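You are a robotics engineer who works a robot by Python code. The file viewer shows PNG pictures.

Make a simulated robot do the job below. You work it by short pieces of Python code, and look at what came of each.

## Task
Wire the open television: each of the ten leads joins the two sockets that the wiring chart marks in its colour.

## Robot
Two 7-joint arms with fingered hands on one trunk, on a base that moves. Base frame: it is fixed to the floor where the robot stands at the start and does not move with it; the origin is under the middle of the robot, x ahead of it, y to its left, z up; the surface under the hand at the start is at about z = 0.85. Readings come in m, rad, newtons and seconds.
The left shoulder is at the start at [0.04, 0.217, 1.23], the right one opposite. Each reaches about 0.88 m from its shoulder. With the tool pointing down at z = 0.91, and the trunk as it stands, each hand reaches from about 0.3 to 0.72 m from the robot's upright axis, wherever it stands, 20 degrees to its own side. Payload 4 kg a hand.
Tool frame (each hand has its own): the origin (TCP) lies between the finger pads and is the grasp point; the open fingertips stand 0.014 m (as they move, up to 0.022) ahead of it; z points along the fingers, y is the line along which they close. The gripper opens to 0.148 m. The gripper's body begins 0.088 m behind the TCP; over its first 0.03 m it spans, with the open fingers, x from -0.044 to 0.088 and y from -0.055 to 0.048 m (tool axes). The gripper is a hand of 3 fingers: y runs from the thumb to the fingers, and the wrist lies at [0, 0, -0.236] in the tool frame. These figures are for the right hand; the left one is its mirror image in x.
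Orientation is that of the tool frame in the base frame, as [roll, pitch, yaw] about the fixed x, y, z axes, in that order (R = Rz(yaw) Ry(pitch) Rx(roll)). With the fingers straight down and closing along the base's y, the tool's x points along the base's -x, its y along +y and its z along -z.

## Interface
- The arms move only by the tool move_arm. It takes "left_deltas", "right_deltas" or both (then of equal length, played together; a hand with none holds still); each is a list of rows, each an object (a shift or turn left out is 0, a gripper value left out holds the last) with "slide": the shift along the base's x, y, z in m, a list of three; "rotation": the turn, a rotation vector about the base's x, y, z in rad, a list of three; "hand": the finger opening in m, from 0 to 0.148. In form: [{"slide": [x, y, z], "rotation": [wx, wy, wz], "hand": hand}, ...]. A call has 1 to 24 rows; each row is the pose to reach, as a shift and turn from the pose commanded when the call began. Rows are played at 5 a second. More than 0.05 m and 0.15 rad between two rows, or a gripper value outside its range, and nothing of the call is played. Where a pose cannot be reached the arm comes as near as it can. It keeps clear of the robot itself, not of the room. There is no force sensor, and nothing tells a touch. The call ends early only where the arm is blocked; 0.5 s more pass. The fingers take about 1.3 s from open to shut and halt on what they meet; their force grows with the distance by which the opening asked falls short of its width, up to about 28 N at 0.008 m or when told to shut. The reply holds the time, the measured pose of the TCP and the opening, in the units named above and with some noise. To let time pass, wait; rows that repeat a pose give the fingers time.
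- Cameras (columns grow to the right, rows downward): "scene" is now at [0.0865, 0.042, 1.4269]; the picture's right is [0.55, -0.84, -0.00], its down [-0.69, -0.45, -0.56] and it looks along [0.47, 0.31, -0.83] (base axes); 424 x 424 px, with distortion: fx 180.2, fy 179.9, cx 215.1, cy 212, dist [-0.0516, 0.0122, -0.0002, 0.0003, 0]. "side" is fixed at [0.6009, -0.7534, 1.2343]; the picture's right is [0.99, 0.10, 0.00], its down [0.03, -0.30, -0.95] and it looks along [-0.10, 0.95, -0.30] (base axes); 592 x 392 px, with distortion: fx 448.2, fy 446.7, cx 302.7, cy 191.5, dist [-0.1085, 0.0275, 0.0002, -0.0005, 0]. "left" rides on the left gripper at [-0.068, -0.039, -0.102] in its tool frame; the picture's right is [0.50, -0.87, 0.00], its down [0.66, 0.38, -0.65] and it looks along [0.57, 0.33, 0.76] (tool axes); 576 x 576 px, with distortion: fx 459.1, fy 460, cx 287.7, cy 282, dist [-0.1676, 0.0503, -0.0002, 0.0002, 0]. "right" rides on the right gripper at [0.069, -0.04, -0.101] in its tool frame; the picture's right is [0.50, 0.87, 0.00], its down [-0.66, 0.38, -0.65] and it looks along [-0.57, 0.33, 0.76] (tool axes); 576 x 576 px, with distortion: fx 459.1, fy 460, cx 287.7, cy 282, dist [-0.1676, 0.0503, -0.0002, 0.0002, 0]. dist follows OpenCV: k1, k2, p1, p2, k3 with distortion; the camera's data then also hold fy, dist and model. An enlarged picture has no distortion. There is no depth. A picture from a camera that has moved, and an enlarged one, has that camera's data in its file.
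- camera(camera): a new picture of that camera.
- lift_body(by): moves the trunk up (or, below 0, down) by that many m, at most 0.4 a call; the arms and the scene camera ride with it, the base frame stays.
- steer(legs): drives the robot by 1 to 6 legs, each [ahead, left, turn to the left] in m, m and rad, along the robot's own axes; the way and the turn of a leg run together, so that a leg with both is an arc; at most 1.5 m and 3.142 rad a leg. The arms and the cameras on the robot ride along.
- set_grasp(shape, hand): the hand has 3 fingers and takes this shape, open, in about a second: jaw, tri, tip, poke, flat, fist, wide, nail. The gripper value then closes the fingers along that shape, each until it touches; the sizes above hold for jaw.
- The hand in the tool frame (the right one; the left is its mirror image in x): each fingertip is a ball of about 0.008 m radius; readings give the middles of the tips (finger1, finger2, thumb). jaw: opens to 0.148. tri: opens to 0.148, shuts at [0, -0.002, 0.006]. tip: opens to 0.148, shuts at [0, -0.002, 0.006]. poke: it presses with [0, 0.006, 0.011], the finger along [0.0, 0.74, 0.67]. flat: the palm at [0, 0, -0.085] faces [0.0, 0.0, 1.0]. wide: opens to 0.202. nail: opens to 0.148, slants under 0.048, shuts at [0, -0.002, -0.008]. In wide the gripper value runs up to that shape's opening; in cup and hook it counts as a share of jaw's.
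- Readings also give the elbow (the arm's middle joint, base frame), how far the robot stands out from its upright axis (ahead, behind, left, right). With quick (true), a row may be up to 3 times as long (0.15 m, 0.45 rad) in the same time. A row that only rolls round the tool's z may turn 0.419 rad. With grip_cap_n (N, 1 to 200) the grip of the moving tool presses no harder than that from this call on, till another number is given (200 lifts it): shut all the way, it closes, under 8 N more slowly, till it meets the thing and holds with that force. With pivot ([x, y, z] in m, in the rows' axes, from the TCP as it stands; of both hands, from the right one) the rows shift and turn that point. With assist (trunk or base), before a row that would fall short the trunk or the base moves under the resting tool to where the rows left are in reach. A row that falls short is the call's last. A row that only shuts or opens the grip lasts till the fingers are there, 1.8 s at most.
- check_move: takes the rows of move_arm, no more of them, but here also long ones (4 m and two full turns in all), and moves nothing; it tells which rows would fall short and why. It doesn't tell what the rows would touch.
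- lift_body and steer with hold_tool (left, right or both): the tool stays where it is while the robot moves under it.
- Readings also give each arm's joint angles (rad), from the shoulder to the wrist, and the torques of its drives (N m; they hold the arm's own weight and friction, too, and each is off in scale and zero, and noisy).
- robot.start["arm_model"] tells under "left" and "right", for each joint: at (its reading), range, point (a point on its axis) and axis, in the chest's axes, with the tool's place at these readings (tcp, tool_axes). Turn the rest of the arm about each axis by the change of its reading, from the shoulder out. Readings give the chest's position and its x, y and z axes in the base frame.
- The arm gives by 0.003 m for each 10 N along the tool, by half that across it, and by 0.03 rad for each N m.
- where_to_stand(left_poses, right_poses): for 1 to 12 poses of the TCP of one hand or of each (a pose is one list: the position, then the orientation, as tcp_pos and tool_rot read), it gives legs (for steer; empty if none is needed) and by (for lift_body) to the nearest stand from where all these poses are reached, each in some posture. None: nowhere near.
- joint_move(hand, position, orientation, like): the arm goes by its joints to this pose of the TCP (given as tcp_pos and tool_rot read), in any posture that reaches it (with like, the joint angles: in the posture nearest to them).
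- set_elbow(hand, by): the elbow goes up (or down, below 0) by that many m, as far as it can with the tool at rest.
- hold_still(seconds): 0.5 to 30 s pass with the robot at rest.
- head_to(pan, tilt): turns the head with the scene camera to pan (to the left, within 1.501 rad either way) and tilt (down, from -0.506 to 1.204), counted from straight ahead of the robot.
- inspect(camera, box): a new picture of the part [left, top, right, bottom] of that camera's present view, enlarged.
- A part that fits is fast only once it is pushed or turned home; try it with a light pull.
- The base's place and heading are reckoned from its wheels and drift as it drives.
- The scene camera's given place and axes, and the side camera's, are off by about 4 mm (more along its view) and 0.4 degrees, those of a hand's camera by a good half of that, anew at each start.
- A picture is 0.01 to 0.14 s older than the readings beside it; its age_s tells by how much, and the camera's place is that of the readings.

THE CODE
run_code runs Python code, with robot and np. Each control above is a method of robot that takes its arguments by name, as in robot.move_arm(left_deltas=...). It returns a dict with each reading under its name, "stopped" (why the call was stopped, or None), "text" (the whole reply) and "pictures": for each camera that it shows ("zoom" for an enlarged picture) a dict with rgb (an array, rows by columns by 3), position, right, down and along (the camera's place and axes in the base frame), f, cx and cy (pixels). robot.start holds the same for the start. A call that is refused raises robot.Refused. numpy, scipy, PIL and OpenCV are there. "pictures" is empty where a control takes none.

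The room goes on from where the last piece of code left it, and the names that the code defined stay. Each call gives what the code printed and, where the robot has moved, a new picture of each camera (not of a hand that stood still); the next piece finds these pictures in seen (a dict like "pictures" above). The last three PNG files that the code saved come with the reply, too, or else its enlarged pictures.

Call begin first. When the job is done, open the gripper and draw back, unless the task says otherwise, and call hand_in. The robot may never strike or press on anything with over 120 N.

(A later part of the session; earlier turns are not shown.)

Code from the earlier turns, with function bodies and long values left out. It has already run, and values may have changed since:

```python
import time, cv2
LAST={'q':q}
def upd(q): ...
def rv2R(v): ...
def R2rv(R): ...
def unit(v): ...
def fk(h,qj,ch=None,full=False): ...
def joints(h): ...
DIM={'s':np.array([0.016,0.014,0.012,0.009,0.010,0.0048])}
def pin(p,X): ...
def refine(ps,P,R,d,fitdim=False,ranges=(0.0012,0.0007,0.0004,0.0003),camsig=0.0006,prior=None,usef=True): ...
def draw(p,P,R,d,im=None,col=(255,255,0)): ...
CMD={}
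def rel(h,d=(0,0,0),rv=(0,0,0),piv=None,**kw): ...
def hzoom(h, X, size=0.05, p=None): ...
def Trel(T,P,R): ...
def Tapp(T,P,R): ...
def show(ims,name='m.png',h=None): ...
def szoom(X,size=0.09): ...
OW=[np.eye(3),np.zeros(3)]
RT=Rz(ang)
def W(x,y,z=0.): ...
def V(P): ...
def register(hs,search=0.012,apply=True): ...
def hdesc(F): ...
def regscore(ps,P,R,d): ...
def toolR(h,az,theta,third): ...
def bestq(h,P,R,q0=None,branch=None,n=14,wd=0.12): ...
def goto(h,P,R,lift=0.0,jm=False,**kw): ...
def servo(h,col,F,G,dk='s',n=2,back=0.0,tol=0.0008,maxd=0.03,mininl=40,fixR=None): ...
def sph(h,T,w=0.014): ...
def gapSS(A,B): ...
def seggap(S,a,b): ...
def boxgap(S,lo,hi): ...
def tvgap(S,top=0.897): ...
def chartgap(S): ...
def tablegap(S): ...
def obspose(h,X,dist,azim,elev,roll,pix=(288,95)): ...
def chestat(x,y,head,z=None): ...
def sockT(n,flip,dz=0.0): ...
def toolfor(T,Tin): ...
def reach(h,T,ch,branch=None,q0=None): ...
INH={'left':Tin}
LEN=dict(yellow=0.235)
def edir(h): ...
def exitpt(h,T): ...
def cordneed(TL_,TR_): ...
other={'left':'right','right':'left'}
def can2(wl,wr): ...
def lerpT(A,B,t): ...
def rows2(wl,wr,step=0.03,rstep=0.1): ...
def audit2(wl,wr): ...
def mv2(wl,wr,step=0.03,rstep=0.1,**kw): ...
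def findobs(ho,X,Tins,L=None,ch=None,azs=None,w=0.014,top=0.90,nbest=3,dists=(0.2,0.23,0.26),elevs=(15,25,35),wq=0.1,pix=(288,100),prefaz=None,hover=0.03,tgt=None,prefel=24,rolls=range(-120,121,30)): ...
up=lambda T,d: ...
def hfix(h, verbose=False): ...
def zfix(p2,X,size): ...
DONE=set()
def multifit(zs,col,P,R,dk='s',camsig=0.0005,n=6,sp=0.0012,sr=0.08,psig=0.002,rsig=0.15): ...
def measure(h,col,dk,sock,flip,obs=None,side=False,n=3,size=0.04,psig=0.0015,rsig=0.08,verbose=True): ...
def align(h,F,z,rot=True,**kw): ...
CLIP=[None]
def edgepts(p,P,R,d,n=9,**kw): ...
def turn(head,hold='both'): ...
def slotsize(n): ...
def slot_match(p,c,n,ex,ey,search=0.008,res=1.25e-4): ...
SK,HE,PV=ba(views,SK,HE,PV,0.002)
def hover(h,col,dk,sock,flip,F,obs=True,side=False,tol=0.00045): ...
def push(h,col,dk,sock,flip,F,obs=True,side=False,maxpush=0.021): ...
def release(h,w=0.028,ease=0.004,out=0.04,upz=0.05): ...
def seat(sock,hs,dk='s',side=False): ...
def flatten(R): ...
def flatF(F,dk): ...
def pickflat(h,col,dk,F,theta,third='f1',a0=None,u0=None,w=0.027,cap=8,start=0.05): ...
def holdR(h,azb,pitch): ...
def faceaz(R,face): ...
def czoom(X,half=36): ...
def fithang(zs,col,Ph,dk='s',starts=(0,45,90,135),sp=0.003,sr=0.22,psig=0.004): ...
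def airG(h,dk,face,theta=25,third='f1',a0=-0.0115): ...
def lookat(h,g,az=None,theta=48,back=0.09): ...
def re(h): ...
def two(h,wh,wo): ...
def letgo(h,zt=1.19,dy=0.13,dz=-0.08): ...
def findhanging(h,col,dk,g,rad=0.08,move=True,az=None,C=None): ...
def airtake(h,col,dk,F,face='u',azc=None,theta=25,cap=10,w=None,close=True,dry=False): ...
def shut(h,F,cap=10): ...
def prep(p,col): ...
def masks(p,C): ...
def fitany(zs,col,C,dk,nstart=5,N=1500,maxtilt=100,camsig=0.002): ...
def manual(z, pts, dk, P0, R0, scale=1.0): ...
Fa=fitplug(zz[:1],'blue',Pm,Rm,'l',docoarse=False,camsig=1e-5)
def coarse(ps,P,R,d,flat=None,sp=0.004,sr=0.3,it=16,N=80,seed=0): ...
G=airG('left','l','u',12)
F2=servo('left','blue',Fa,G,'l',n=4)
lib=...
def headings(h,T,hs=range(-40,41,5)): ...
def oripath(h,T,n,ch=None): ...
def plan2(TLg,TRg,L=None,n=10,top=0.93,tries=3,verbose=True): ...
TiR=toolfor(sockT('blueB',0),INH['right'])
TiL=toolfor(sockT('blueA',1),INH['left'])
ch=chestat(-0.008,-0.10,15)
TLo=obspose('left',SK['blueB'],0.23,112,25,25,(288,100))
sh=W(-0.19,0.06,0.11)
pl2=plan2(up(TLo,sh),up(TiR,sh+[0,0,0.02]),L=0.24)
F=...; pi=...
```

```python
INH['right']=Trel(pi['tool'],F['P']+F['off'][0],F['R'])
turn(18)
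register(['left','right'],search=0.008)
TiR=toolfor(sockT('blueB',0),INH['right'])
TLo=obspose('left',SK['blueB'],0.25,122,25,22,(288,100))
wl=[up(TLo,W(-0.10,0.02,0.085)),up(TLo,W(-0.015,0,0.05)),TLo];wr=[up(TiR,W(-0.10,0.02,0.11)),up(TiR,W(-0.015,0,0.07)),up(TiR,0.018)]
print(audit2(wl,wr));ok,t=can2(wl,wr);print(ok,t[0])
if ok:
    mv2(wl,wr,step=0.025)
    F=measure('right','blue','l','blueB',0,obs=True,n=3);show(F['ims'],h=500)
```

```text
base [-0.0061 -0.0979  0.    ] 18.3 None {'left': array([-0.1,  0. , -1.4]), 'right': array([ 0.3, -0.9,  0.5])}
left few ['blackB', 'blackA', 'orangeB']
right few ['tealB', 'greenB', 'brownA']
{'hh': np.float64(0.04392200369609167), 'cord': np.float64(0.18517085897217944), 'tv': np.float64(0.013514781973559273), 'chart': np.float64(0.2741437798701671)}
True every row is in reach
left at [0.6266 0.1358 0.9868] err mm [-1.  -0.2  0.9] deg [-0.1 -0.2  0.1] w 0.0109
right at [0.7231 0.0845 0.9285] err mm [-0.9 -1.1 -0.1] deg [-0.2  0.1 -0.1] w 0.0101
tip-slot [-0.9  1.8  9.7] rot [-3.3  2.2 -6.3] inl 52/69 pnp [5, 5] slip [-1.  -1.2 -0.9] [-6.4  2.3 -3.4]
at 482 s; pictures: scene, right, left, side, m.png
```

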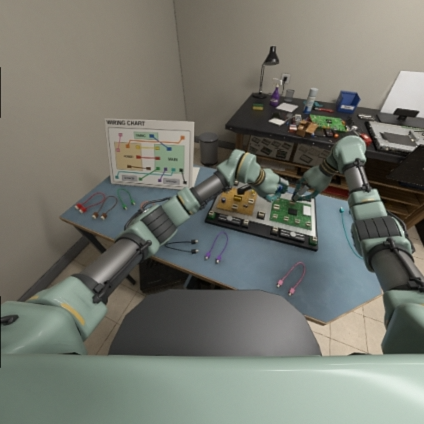

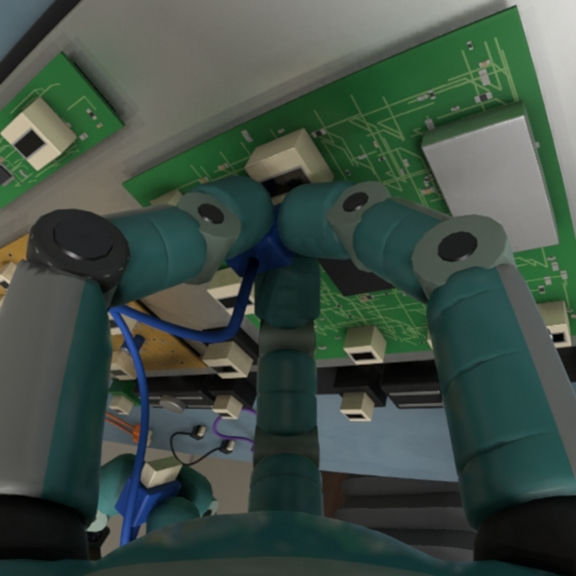

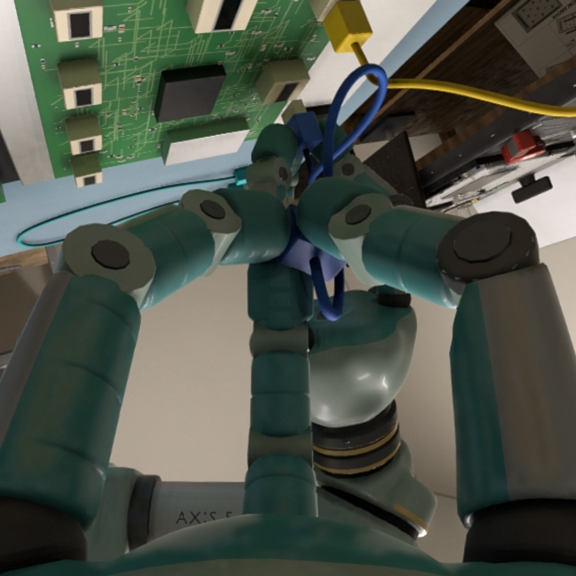

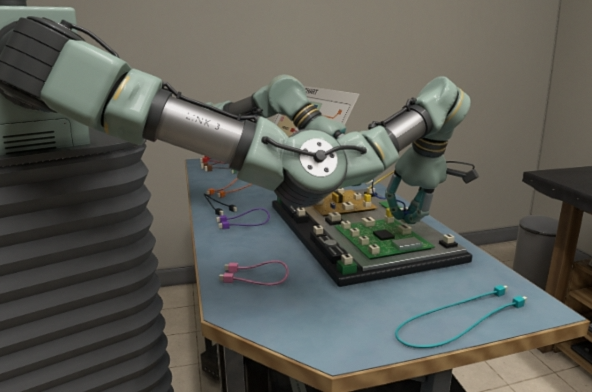

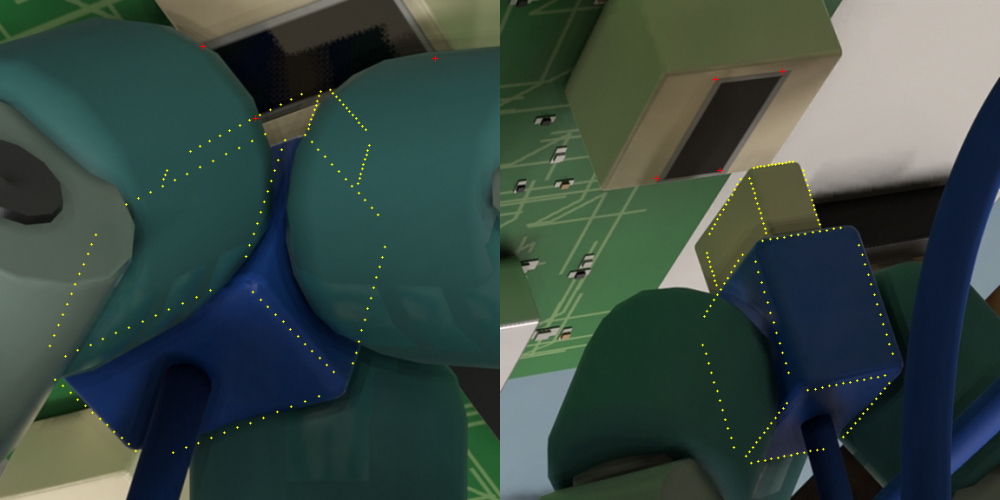

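```python
def multifit(zs,col,P,R,dk='s',camsig=0.0005,n=6,sp=0.0012,sr=0.08,psig=0.002,rsig=0.15):
    pr=lambda P_,R_:np.r_[(P_-R_[:,0]*0.01-P+R[:,0]*0.01)/psig*2,R2rv(R_@R.T)/rsig]
    ps=[prep(z,col) for z in zs];c=[];d=DIM[dk]
    for s in range(n+1):
        if s==0:P1,R1=P,R
        elif s==1 and len(ps)>1:
            P1,R1=coarse(ps[1:2],P,R,d,None,sp*0.7,sr,it=10,N=50,seed=s)[:2]
        else:P1,R1=coarse(ps,P,R,d,None,sp,sr,it=10,N=50,seed=s)[:2]
        c.append(refine(ps,P1,R1,d,camsig=camsig,prior=pr,ranges=(0.0016,0.001,0.0007,0.0004,0.0003)))
    F=max(c,key=lambda f:f['inl'])
    G=refine(ps,F['P'],F['R'],d,camsig=camsig,prior=pr,ranges=(0.001,0.0007,0.0004,0.0003));F=G if G['inl']>F['inl'] else F
    F['alts']=[(f['inl'],(V(f['P']+f['R'][:,0]*0.008)*1000).round(1),np.degrees(R2rv(F['R'].T@f['R'])).round(1)) for f in c]
    F['ims']=[draw(p,F['P']+F['off'][k],F['R'],F['d']) for k,p in enumerate(ps)];return F
zs=F['zs'];P,R=Tapp(F['tool'],*INH['right'])
for cs in(0.0005,0.002):
    G_=multifit(zs,'blue',P,R,'l',camsig=cs,n=4);print(hdesc(G_),G_['off']*1000)
    for a in G_['alts']:print(a)
G1=multifit(zs[1:],'blue',P,R,'l',camsig=1e-5,n=3);print(hdesc(G1))
show([draw(z,P,R,DIM['l']) for z in zs]+G_['ims'],h=420)
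```

```text
P(tv) [ 0.6927 -0.2148  0.914 ] saz -179.1 a [-0.005  0.037 -0.999] inl 86/100 med 0.057 [[-0.0197  0.0015  1.4193]
 [ 0.0458  0.0027 -0.3747]]
(84, array([ 691.7, -213.5,  906.2]), array([-0.4, -0.4, -0.4]))
(42, array([ 695.9, -214.9,  905.1]), array([-27.9,  -1.7,  -0.5]))
(36, array([ 693.8, -210.7,  907.3]), array([-23.1,   9. ,  -0.9]))
(38, array([ 692.5, -208.5,  906.8]), array([-21.7,   6.4, -13.2]))
(66, array([ 692.2, -212.9,  906.3]), array([-3.7,  1.2, -0.7]))
P(tv) [ 0.6917 -0.2143  0.9137] saz -179.1 a [-0.015  0.043 -0.999] inl 87/102 med 0.035 [[-0.3801  0.5333  0.7357]
 [ 1.8651 -0.4221 -0.472 ]]
(87, array([ 691.6, -214. ,  905.7]), array([0., 0., 0.]))
(44, array([ 695. , -214.2,  905.3]), array([-28.1,  -0.4,   2. ]))
(37, array([ 693.8, -211.7,  905.6]), array([-20.3,  10.3,  -0.8]))
(35, array([ 692.3, -208.5,  906.3]), array([-20.7,   7.1, -12.4]))
(60, array([ 691.7, -213. ,  905.5]), array([-4.3,  1.9, -0.1]))
P(tv) [ 0.6933 -0.2156  0.9132] saz -179.2 a [-0.014  0.042 -0.999] inl 70/80 med 0.033
at 482 s; pictures: m.png
```

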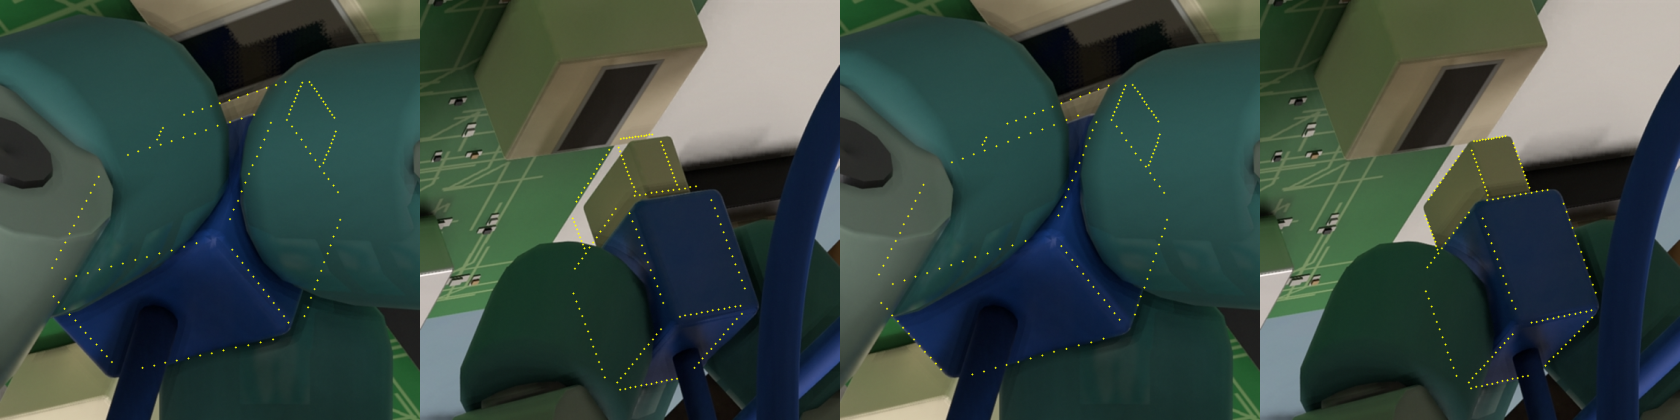

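```python
s1=open('lib1.py').read();i0=s1.index('def refine');i1=s1.index('def draw');code=s1[i0:i1]
code=code.replace("r.append(e[w>0.3] if raw else e*w/0.00012)","e2=e*w/0.00012;r.append(e[w>0.3] if raw else e2*np.sqrt(2/(np.sqrt(1+e2*e2)+1)))")
code=code.replace("r.append(o.ravel()/(camsig/3));","al=(o*RAYS).sum(1,keepdims=True);r.append((o-al*RAYS).ravel()/(camsig/2));r.append(al.ravel()/(0.002 if len(ps)>1 else camsig));")
code=code.replace("d=d.copy();off=np.zeros((len(ps),3))","d=d.copy();off=np.zeros((len(ps),3));RAYS=np.array([unit(P-p['position']) for p in ps])")
code=code.replace("loss='soft_l1',","")
code=code.replace("return dict(P=P,R=R,d=d,off=off,","return dict(P=P,R=R,d=d,off=off,offp=off-(off*RAYS).sum(1,keepdims=True)*RAYS,")
exec(code);open('lib9.py','w').write(code)
def measure(h,col,dk,sock,flip,obs=None,side=False,n=3,size=0.045,psig=0.0015,rsig=0.08,verbose=True):
    pi=hfix(h);P,R=Tapp(pi['tool'],*INH[h]);zs=[zfix(pi,P-R[:,0]*0.004,0.04)];nn=[pi['n']]
    if obs:
        po=hfix(other[h]);zs.append(zfix(po,P+R[:,0]*0.001,size));nn.append(po['n'])
    if side:zs.append(szoom(P,0.05))
    F=multifit(zs,col,P,R,dk,camsig=0.0005 if len(zs)>1 else 1e-5,n=n,sp=0.0008,sr=0.04,psig=psig,rsig=rsig)
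    F['tool']=pi['tool'];F['zs']=zs;F['Ti']=Trel(pi['tool'],F['P']+F['offp'][0],F['R'])
    Ps,Rs=sockT(sock,flip);tip=F['P']+F['R'][:,0]*DIM[dk][3]
    F['tip']=tip;F['e']=tip-Ps;F['rv']=R2rv(Rs@F['R'].T)
    ch=np.degrees(R2rv(INH[h][1].T@F['Ti'][1]));dp=INH[h][1].T@(F['Ti'][0]-INH[h][0])*1000
    if verbose:print('tip-slot',(RT.T@F['e']*1000).round(1),'rot',np.degrees(RT.T@F['rv']).round(1),'inl %d/%d'%(F['inl'],F['n']),'pnp',nn,'slip',dp.round(1),ch.round(1),'off %.1f'%(1000*np.linalg.norm(F['offp'],axis=1).max()))
    for z,im in zip(zs,F['ims']):
        sw,sh_=slotsize(sock)
        q4=pin(z,np.array([Ps+W(a*sh_/2,b*sw/2) for a,b in((-1,-1),(-1,1),(1,1),(1,-1))]))
        for u in q4:cv2.drawMarker(im,(int(u[0]),int(u[1])),(255,0,0),cv2.MARKER_CROSS,9,1)
    return F
def hover(h,col,dk,sock,flip,F,obs=True,side=False,tol=0.00055):
    INH[h]=F['Ti'];align(h,F,0.005,step=0.004)
    F=measure(h,col,dk,sock,flip,obs,side,n=2);INH[h]=F['Ti']
    for i in range(4):
        if F['inl']<25 or np.linalg.norm(F['e'][:2])>0.005:print('bad');F['ok']=False;return F
        if i:F['e'][:2]*=0.7
        align(h,F,0.0014,rot=np.linalg.norm(F['rv'])>0.04)
        F=measure(h,col,dk,sock,flip,obs,side,n=1)
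        if np.linalg.norm(F['e'][:2])<tol:break
    INH[h]=F['Ti'];F['ok']=np.linalg.norm(F['e'][:2])<0.001
    return F
F=measure('right','blue','l','blueB',0,obs=True,n=3)
if F['inl']>70:F=hover('right','blue','l','blueB',0,F)
show(F['ims'],h=500)
```

```text
tip-slot [-1.2  1.1  9.5] rot [-2.2 -0.5 -0.8] inl 90/102 pnp [5, 5] slip [-0.7 -0.8 -1. ] [-0.9 -0.4 -2.3] off 0.2
tip-slot [0.5 3.2 6.7] rot [-0.4 -0.4 -0.4] inl 88/99 pnp [5, 5] slip [-0.7 -1.9  0. ] [-0.1 -0.4 -0.2] off 0.5
tip-slot [0.1 0.5 2.2] rot [-0.  -0.6  1.1] inl 78/99 pnp [4, 4] slip [-0.2 -0.2  0.1] [ 1.4 -0.2  0.4] off 0.6
at 485 s; pictures: scene, right, side, m.png
```

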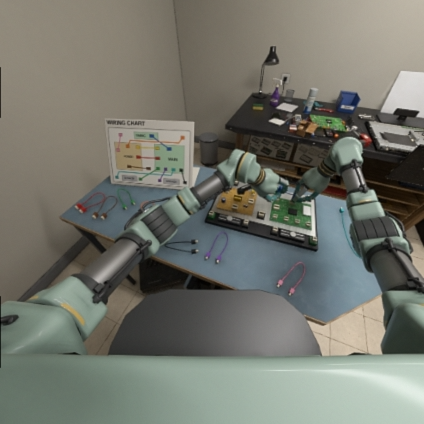

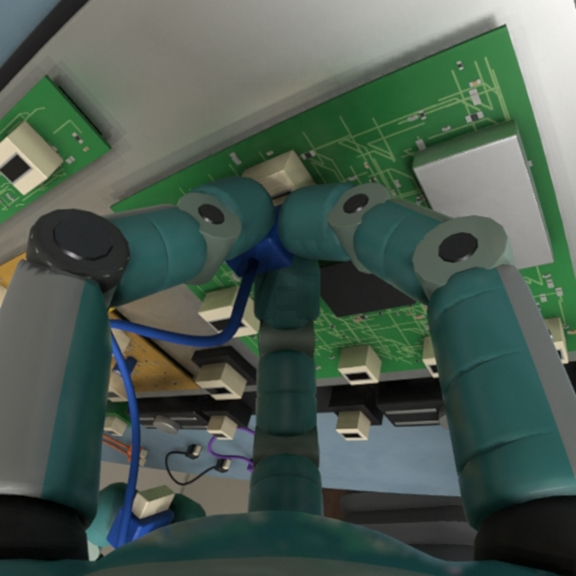

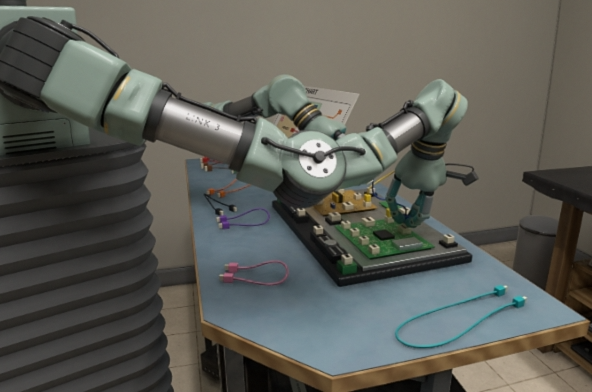

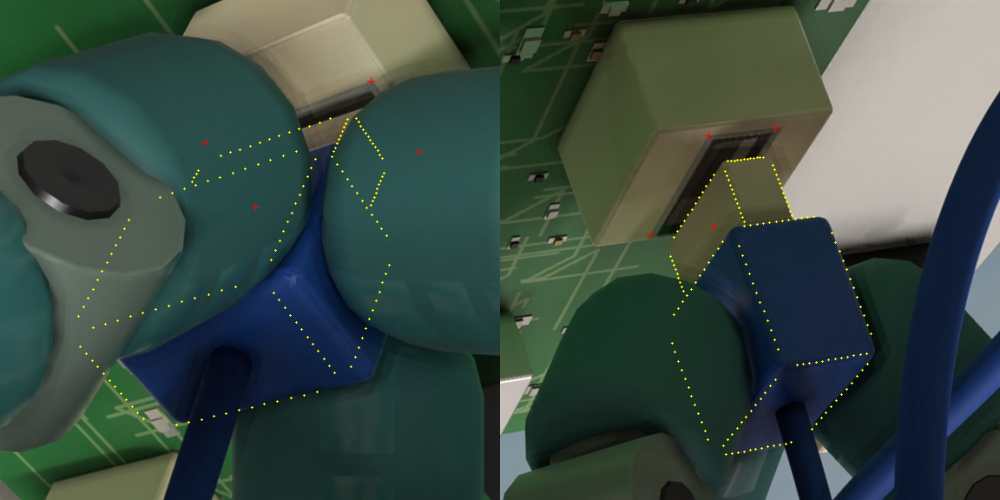

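```python
def multifit(zs,col,P,R,dk='s',camsig=0.0005,n=6,sp=0.0012,sr=0.08,psig=0.002,rsig=0.15,dd=0.0016):
    pr=lambda P_,R_:np.r_[(P_-R_[:,0]*0.01-P+R[:,0]*0.01)/psig,R2rv(R_@R.T)/rsig]
    ps=[prep(z,col) for z in zs];c=[];d=DIM[dk];rg=(0.0016,0.001,0.0007,0.0004,0.0003)
    st=[(P,R)]
    if n>1 and len(ps)>1:st.append(coarse(ps[1:2],P,R,d,None,sp*0.7,sr,it=10,N=50,seed=1)[:2])
    for s in range(2,n):st.append(coarse(ps,P,R,d,None,sp,sr,it=10,N=50,seed=s)[:2])
    c=[refine(ps,P1,R1,d,camsig=camsig,prior=pr,ranges=rg) for P1,R1 in st]
    F=max(c,key=lambda f:f['inl'])
    if n>0:
        dirs=[unit(P-p['position']) for p in ps[:2]]+([F['R'][:,1],F['R'][:,2]] if n>1 else [])
        c+=[refine(ps,F['P']+sg*dd*v,F['R'],d,camsig=camsig,prior=pr,ranges=rg[1:]) for v in dirs for sg in(1,-1)]
    F=max(c,key=lambda f:f['inl'])
    F['alts']=[(f['inl'],(V(f['P']+f['R'][:,0]*0.008)*1000).round(1),np.degrees(R2rv(F['R'].T@f['R'])).round(1)) for f in c]
    F['ims']=[draw(p,F['P']+F['off'][k],F['R'],F['d']) for k,p in enumerate(ps)];return F
t0=time.time();F=measure('right','blue','l','blueB',0,obs=True,n=2,psig=0.003);print(time.time()-t0)
for a in F['alts']:print(a)
show(F['ims'],h=500)
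```

```text
tip-slot [ 0.2 -1.1  1.6] rot [-0.1 -0.2  0.9] inl 83/98 pnp [4, 4] slip [0.4 2.2 0.3] [-0.1  0.4 -0. ] off 0.2
8.86965036392212
(77, array([ 693.1, -214. ,  898.9]), array([ 0.2, -0.3,  0. ]))
(72, array([ 694.8, -216.8,  897.2]), array([-0.4, -0.6, -0.7]))
(56, array([ 691.9, -212.2,  898. ]), array([-5. , -0.7, -2.8]))
(40, array([ 693.1, -214.4,  899.8]), array([-1.9, -2.9, -3.6]))
(83, array([ 693.3, -215.7,  898.3]), array([0., 0., 0.]))
(77, array([ 692.4, -213.3,  899.3]), array([-0.6, -0. ,  0.1]))
(81, array([ 693.3, -215.7,  898.3]), array([0.1, 0.1, 0. ]))
(54, array([ 693.4, -212.8,  898.8]), array([0.4, 0.7, 0.4]))
(76, array([ 691.9, -214. ,  899.3]), array([1.5, 0. , 0.4]))
(43, array([ 694.6, -214.3,  899.1]), array([0.1, 1. , 0.3]))
at 485 s; pictures: m.png
```

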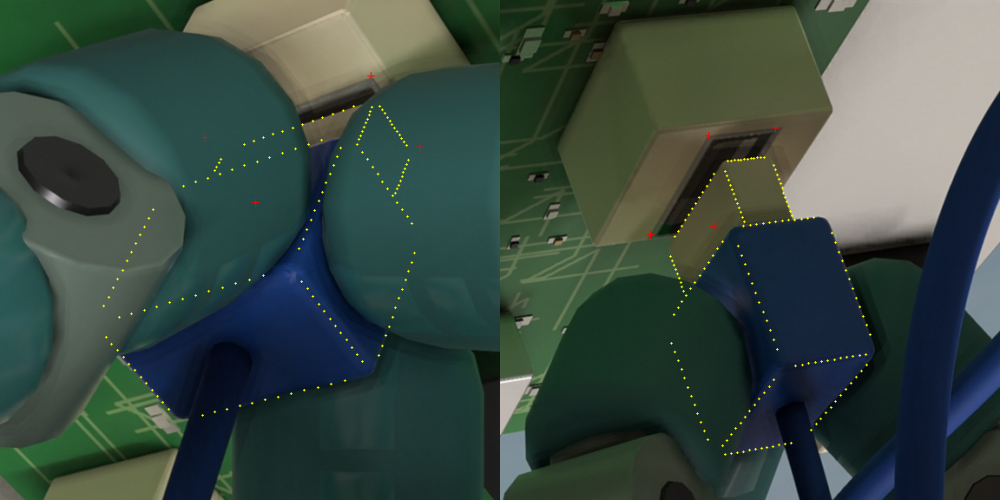

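```python
INH['right']=F['Ti']
for i in range(3):
    F['e'][:2]*=0.8;align('right',F,0.0013,rot=False)
    F=measure('right','blue','l','blueB',0,obs=True,n=0,psig=0.001)
    if np.linalg.norm(F['e'][:2])<0.0006:break
def push(h,col,dk,sock,flip,F,obs=True,side=False,maxpush=0.021):
    CLIP[0]=SK[sock][2];z0=F['tool'][0][2]-F['e'][2];tot=0;ims=[];dep=DIM[dk][3];F['ok']=False
    d=np.array([-F['e'][0]*0.7,-F['e'][1]*0.7,-F['e'][2]-0.0035])
    for i in range(9):
        rel(h,d,step=0.0012,verbose=False);tot-=d[2]
        F=measure(h,col,dk,sock,flip,obs,side,n=0,psig=0.0012,rsig=0.04);ims.append(F['ims'][1 if obs else 0])
        td=z0-F['tool'][0][2];dp=INH[h][1].T@(F['Ti'][0]-INH[h][0]);rot=np.degrees(np.linalg.norm(R2rv(INH[h][1].T@F['Ti'][1])))
        print('   pushed %.1f tool depth %.1f lag %.1f'%(tot*1000,td*1000,(F['tool'][0][2]-CMD[h][0][2])*1000),LAST['q'][h+'_joint torques'][:2])
        F['ok']=False;F['hist']=ims
        if np.linalg.norm(dp)>0.0035 or rot>13:print('slip');break
        if -F['e'][2]>dep-0.0006 and td>dep-0.0005:F['ok']=True;break
        if tot>maxpush:break
        d=np.array([0,0,-0.0028])
    if F['ok']:rel(h,[0,0,-0.0015],step=0.001,verbose=False)
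    CLIP[0]=None;return F
if np.linalg.norm(F['e'][:2])<0.0009:
    F=push('right','blue','l','blueB',0,F);show(F['hist'][-4:],h=400)
```

```text
tip-slot [ 0.1 -0.6  1.4] rot [-0.  -0.1  0.8] inl 83/97 pnp [4, 4] slip [-0.1  0.   0. ] [-0.2  0.1  0. ] off 0.2
tip-slot [-0.1  0.1  1. ] rot [ 0.8 -0.5 -0.1] inl 84/96 pnp [4, 4] slip [0.3 0.  0.2] [-1.  -0.3  0.8] off 0.1
tip-slot [ 0.4 -0.4 -1.6] rot [-0.4 -0.3 -0.6] inl 59/66 pnp [4, 4] slip [-0.3  0.2 -0.3] [-1.5 -0.  -0.3] off 0.2
   pushed 4.5 tool depth 2.3 lag 1.5 [14.94, 3.64]
tip-slot [ 0.1 -0.2 -2.2] rot [-3.1 -0.7  0.6] inl 60/73 pnp [4, 4] slip [-0.8 -0.1 -0.2] [-0.3 -0.6 -2.9] off 0.1
   pushed 7.3 tool depth 3.3 lag 3.2 [12.64, 2.0]
right at [0.7257 0.0846 0.9147] err mm [0.7 1.2 6. ] deg [0.4 0.1 0.1] w 0.0113
tip-slot [-0.  -0.  -2.5] rot [-3.9 -1.   0.6] inl 65/70 pnp [4, 4] slip [-1.2 -0.2 -0. ] [-0.3 -0.9 -3.7] off 0.1
   pushed 10.1 tool depth 4.0 lag 5.4 [11.97, 2.2]
tip-slot [ 0.3 -0.  -6.7] rot [-3.8  1.5  1.5] inl 58/66 pnp [4, 4] slip [-0.9 -0.7 -0.4] [ 0.5  1.5 -3.6] off 0.1
   pushed 12.9 tool depth 8.0 lag 4.2 [11.88, 2.9]
tip-slot [-0.1  0.4 -8.3] rot [-1.7  0.2 -0.4] inl 62/70 pnp [4, 4] slip [-0.8 -0.7 -0.1] [-1.2  0.3 -1.5] off 0.1
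   pushed 15.7 tool depth 9.5 lag 5.5 [11.57, 2.05]
right at [0.7249 0.0846 0.9088] err mm [-0.1  1.2  7.2] deg [0.4 0.  0.2] w 0.0112
at 492 s; pictures: scene, right, side, m.png
```

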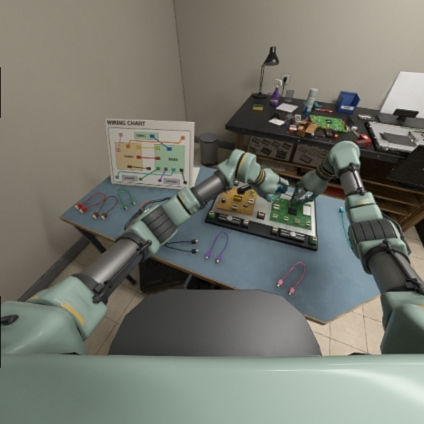

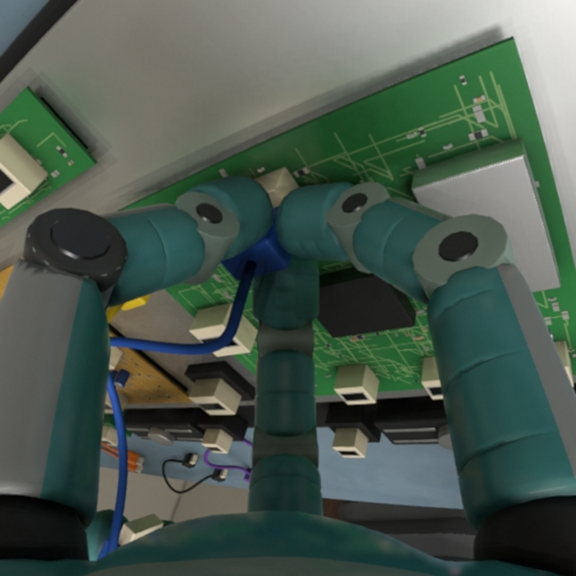

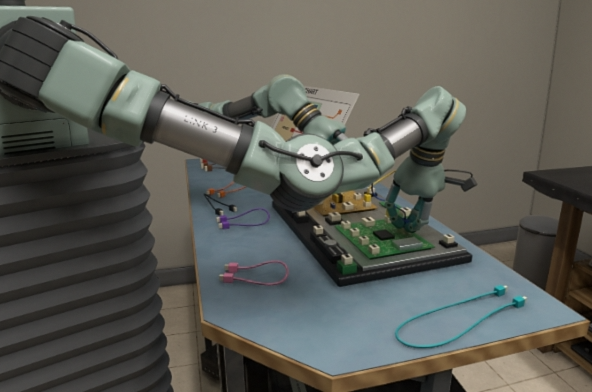

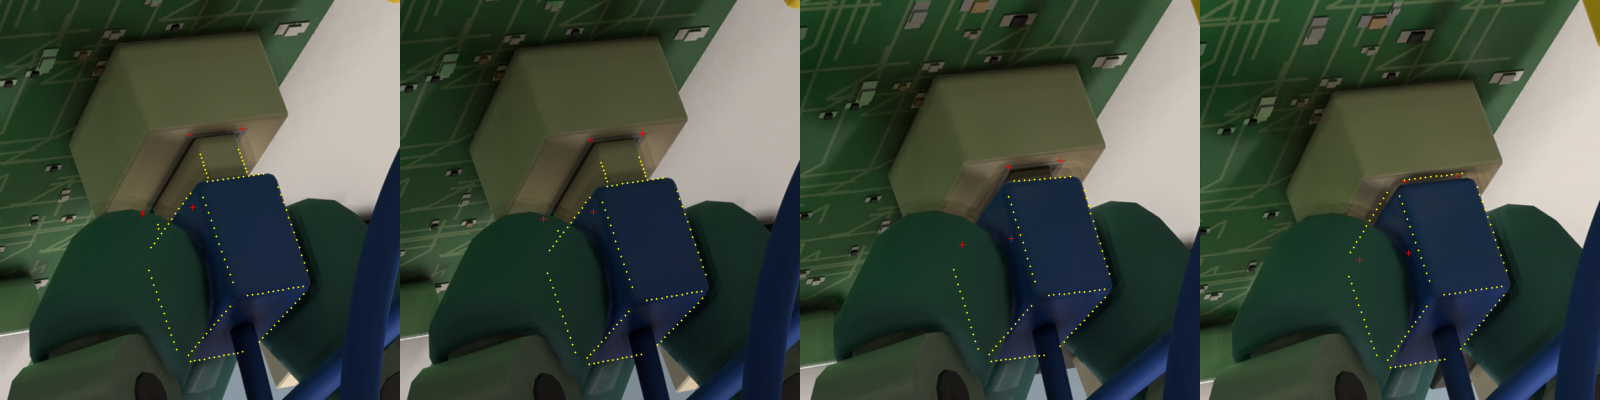

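```python
release('right',ease=0.006);DONE.add('blueB')
ims=seat('blueB',['left'],'l',side=True)
goto('right',W(0.54,-0.27,1.06),toolR('right',225,35,'f1'))
z1=czoom(SK['blueA']+[0,0,0.04],36);z2=szoom(SK['blueA']+[0,0,0.04],0.2)
show(ims[:1]+[z1['rgb'],z2['rgb']],h=450)
```

```text
seat blueB [-0.1  0.2 -0.3] a [ 0.007  0.031 -1.   ] inl 79/123
right at [ 0.6011 -0.0187  1.0624] err mm [-2.3  1.2  2.4] deg [0.2 0.  0.1] w 0.0278
at 499 s; pictures: scene, right, side, m.png
```

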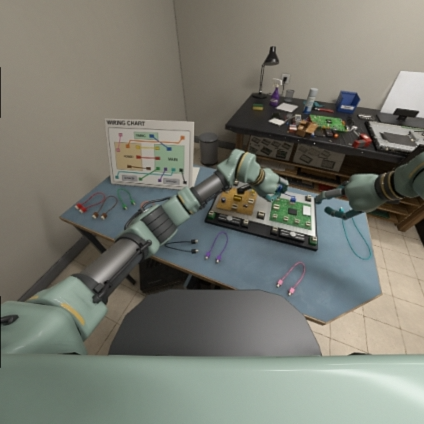

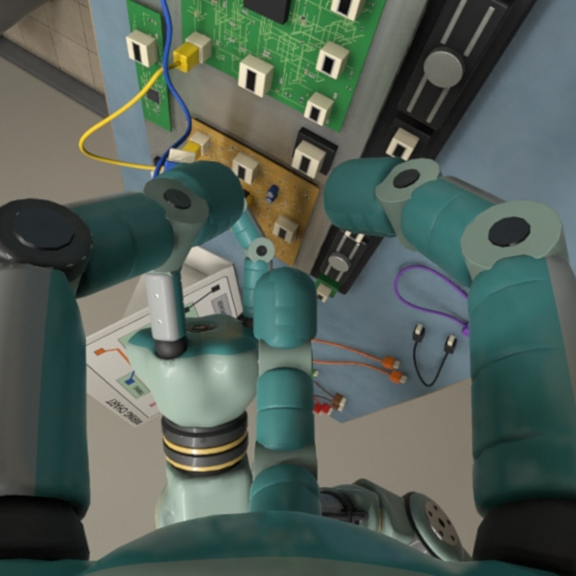

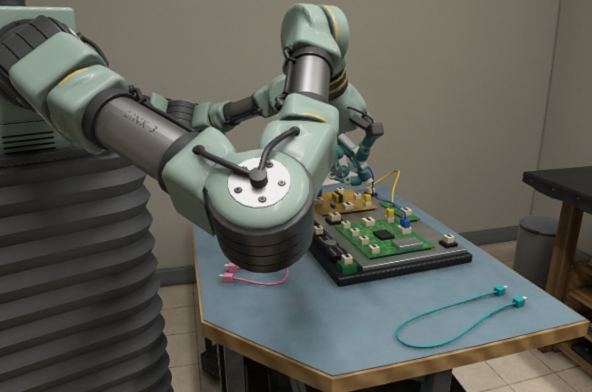

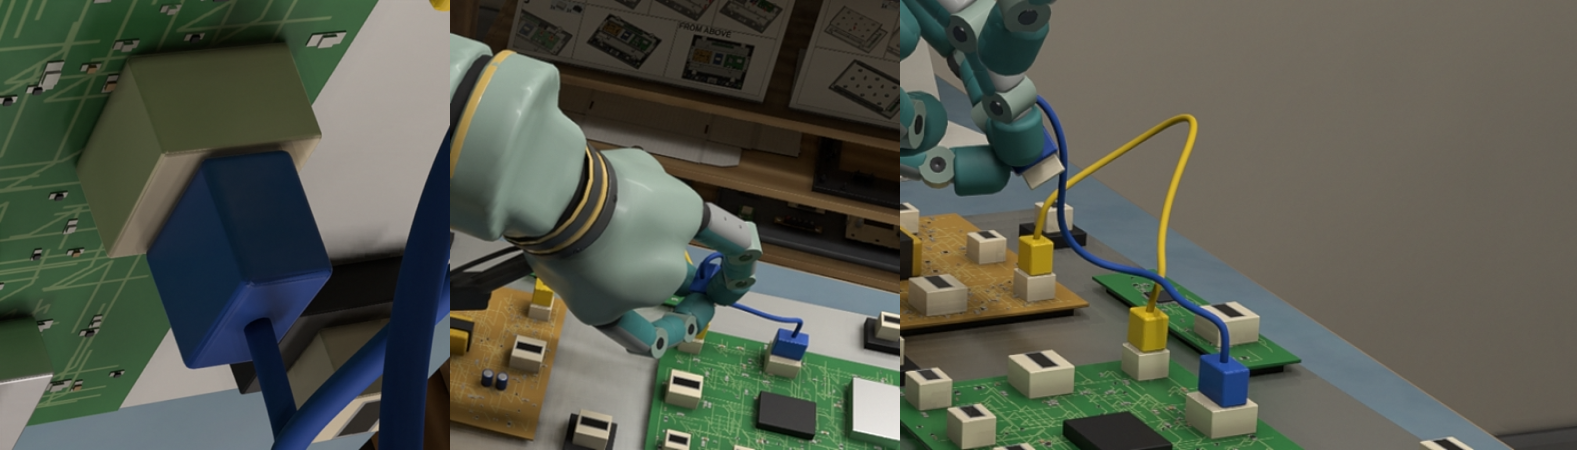

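```python
goto('right',W(0.50,-0.29,1.06),toolR('right',215,40,'f1'),verbose=False)
turn(-12);print(joints('left'),joints('right'))
turn(-44);print(joints('left'),joints('right'))
register(['left','right'],search=0.008)
TiL=toolfor(sockT('blueA',1),INH['left']);print(V(TiL[0]),V(TiL[1][:,2]))
ob=findobs('right',SK['blueA'],TiL,tgt=SK['blueA']-[0,0,0.003],w=0.028,top=0.94,dists=(0.24,0.28,0.32),nbest=4,wq=0.03,prefaz=235)
```

```text
base [-0.0109 -0.0989  0.    ] -13.1 None {'left': array([ 2.6, -7.2, -1.3]), 'right': array([-1.6, -8.5, -2.3])}
[ 0.911  0.555 -0.81   1.812 -2.704  1.428  1.485] [ 0.965  0.478 -0.614  2.066  1.749 -2.079 -1.117]
base [-0.0098 -0.1011  0.    ] -45.1 None {'left': array([  4.1, -12.5,   0.4]), 'right': array([ 2.2, -8.4,  0.8])}
[ 0.08   1.328 -0.169  2.217 -2.618  1.126  2.018] [ 1.072 -0.152 -0.777  1.548  1.602 -1.969 -1.564]
left 4 e 0.000 shift [-1.2  4.7 -0. ] rot [ 0.14 -0.01  0.28]
right 10 e 0.015 shift [-2.2  2.8 -0.1] rot [-0.03  0.18  0.29]
[ 0.75   -0.1162  0.9125] [-0.     -0.2079 -0.9781]
obs az 225 el 25 D 0.32 roll -60 vis 4.9 need 0.000 [ 0.6024 -0.2191  1.0001] [ 1.3 -0.2 -1.5  1.2  1.2 -0.7 -1.8]
obs az 210 el 15 D 0.32 roll 0 vis 5.0 need 0.000 [ 0.5934 -0.215   0.9899] [ 1.5 -0.2 -1.8  1.2  1.4 -0.4 -0.6]
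obs az 225 el 35 D 0.32 roll -90 vis 3.1 need 0.000 [ 0.6041 -0.2093  1.0104] [ 1.2 -0.2 -1.4  1.2  1.1 -0.8 -2.2]
obs az 225 el 35 D 0.32 roll -120 vis 3.1 need 0.000 [ 0.5995 -0.2222  0.9927] [ 1.4 -0.2 -1.8  1.2  0.8 -0.3 -2.4]
at 510 s; pictures: scene, right, left, side
```

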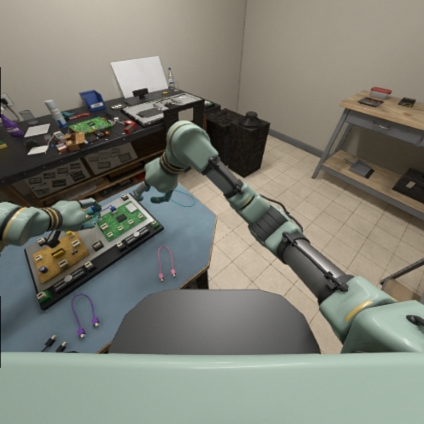

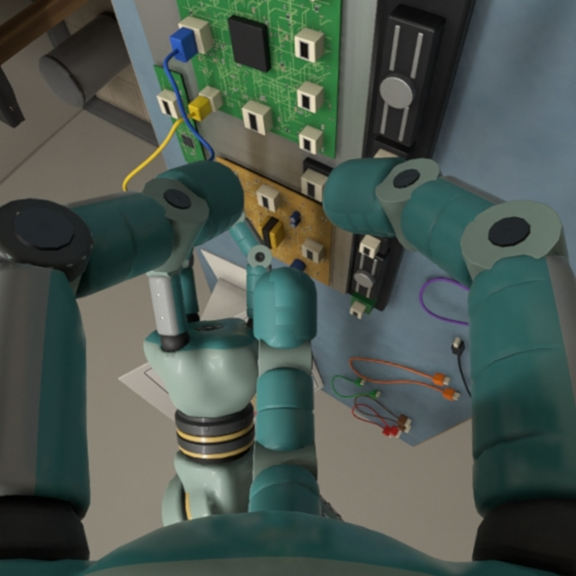

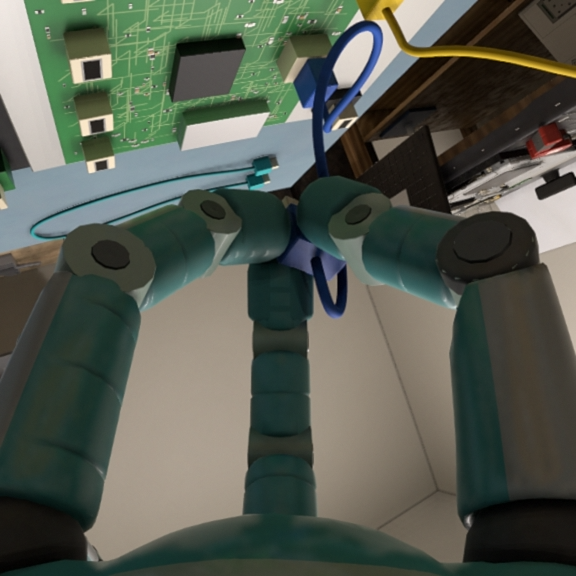

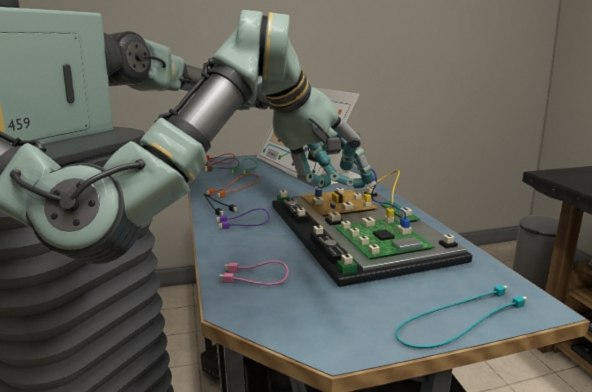

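```python
def elbow(h): return V(OW[0]@np.array(LAST['q'][h+'_elbow'])+OW[1])
def raise_elbow(h,z=1.2):
    e=elbow(h)[2]
    if e<z-0.03:upd(robot.set_elbow(hand=h,by=float(z-e)))
    print(h,'elbow',elbow(h),joints(h).round(2))
raise_elbow('left');raise_elbow('right')
P,R=CMD['left'];print(V(P))
way=[(W(0.66,-0.185,1.02),lerpT(CMD['left'],TiL,0.5)[1]),(W(0.72,-0.195,1.01),TiL[1]),(W(0.762,-0.19,0.985),TiL[1]),(W(0.765,-0.18,0.95),TiL[1])]
TRo=obspose('right',SK['blueA']+[0,0,0.004],0.33,220,24,-35,(288,100))
wr=[CMD['right'],CMD['right'],lerpT(CMD['right'],TRo,0.5),TRo]
print(audit2(way,wr),V(TRo[0]));ok,t=can2(way,wr);print(ok,t)
if ok:
    mv2(way,wr,step=0.02);print(re('left'))
    show([hzoom('right',SK['blueA']+W(0,-0.02,0.04),0.16)['rgb'],szoom(SK['blueA']+[0,0,0.04],0.16)['rgb']],h=500)
```

```text
left elbow [0.458  0.2514 1.1944] [ 0.59  1.48 -0.84  2.21 -2.65  0.93  2.28]
right elbow [ 0.1306 -0.5365  1.1989] [ 1.47  0.07 -1.38  1.55  1.73 -1.24 -1.63]
[ 0.6242 -0.1563  0.9875]
{'hh': np.float64(0.10201688166002464), 'cord': np.float64(0.3138794100220878), 'tv': np.float64(0.03636482767753647), 'chart': np.float64(0.2835148539642397)} [ 0.5989 -0.2189  1.0179]
True ['every row is in reach', 'left fingertips at the last pose, as now bent (base frame): [[0.767, 0.155, 0.945], [0.763, 0.141, 0.946], [0.784, 0.148, 0.946]]']
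left at [0.7665 0.1537 0.9509] err mm [-3.8 -2.1  0.9] deg [ 0.2 -0.3  0.2] w 0.0109
right at [0.6371 0.0476 1.0147] err mm [ 1.5 -3.5 -3.2] deg [ 0.1  0.2 -0.1] w 0.0278
(5.5 -0.3 4.0) (-6.0 -9.4 5.2) (-6.9 11.8 6.1)
at 519 s; pictures: scene, right, left, side, m.png
```

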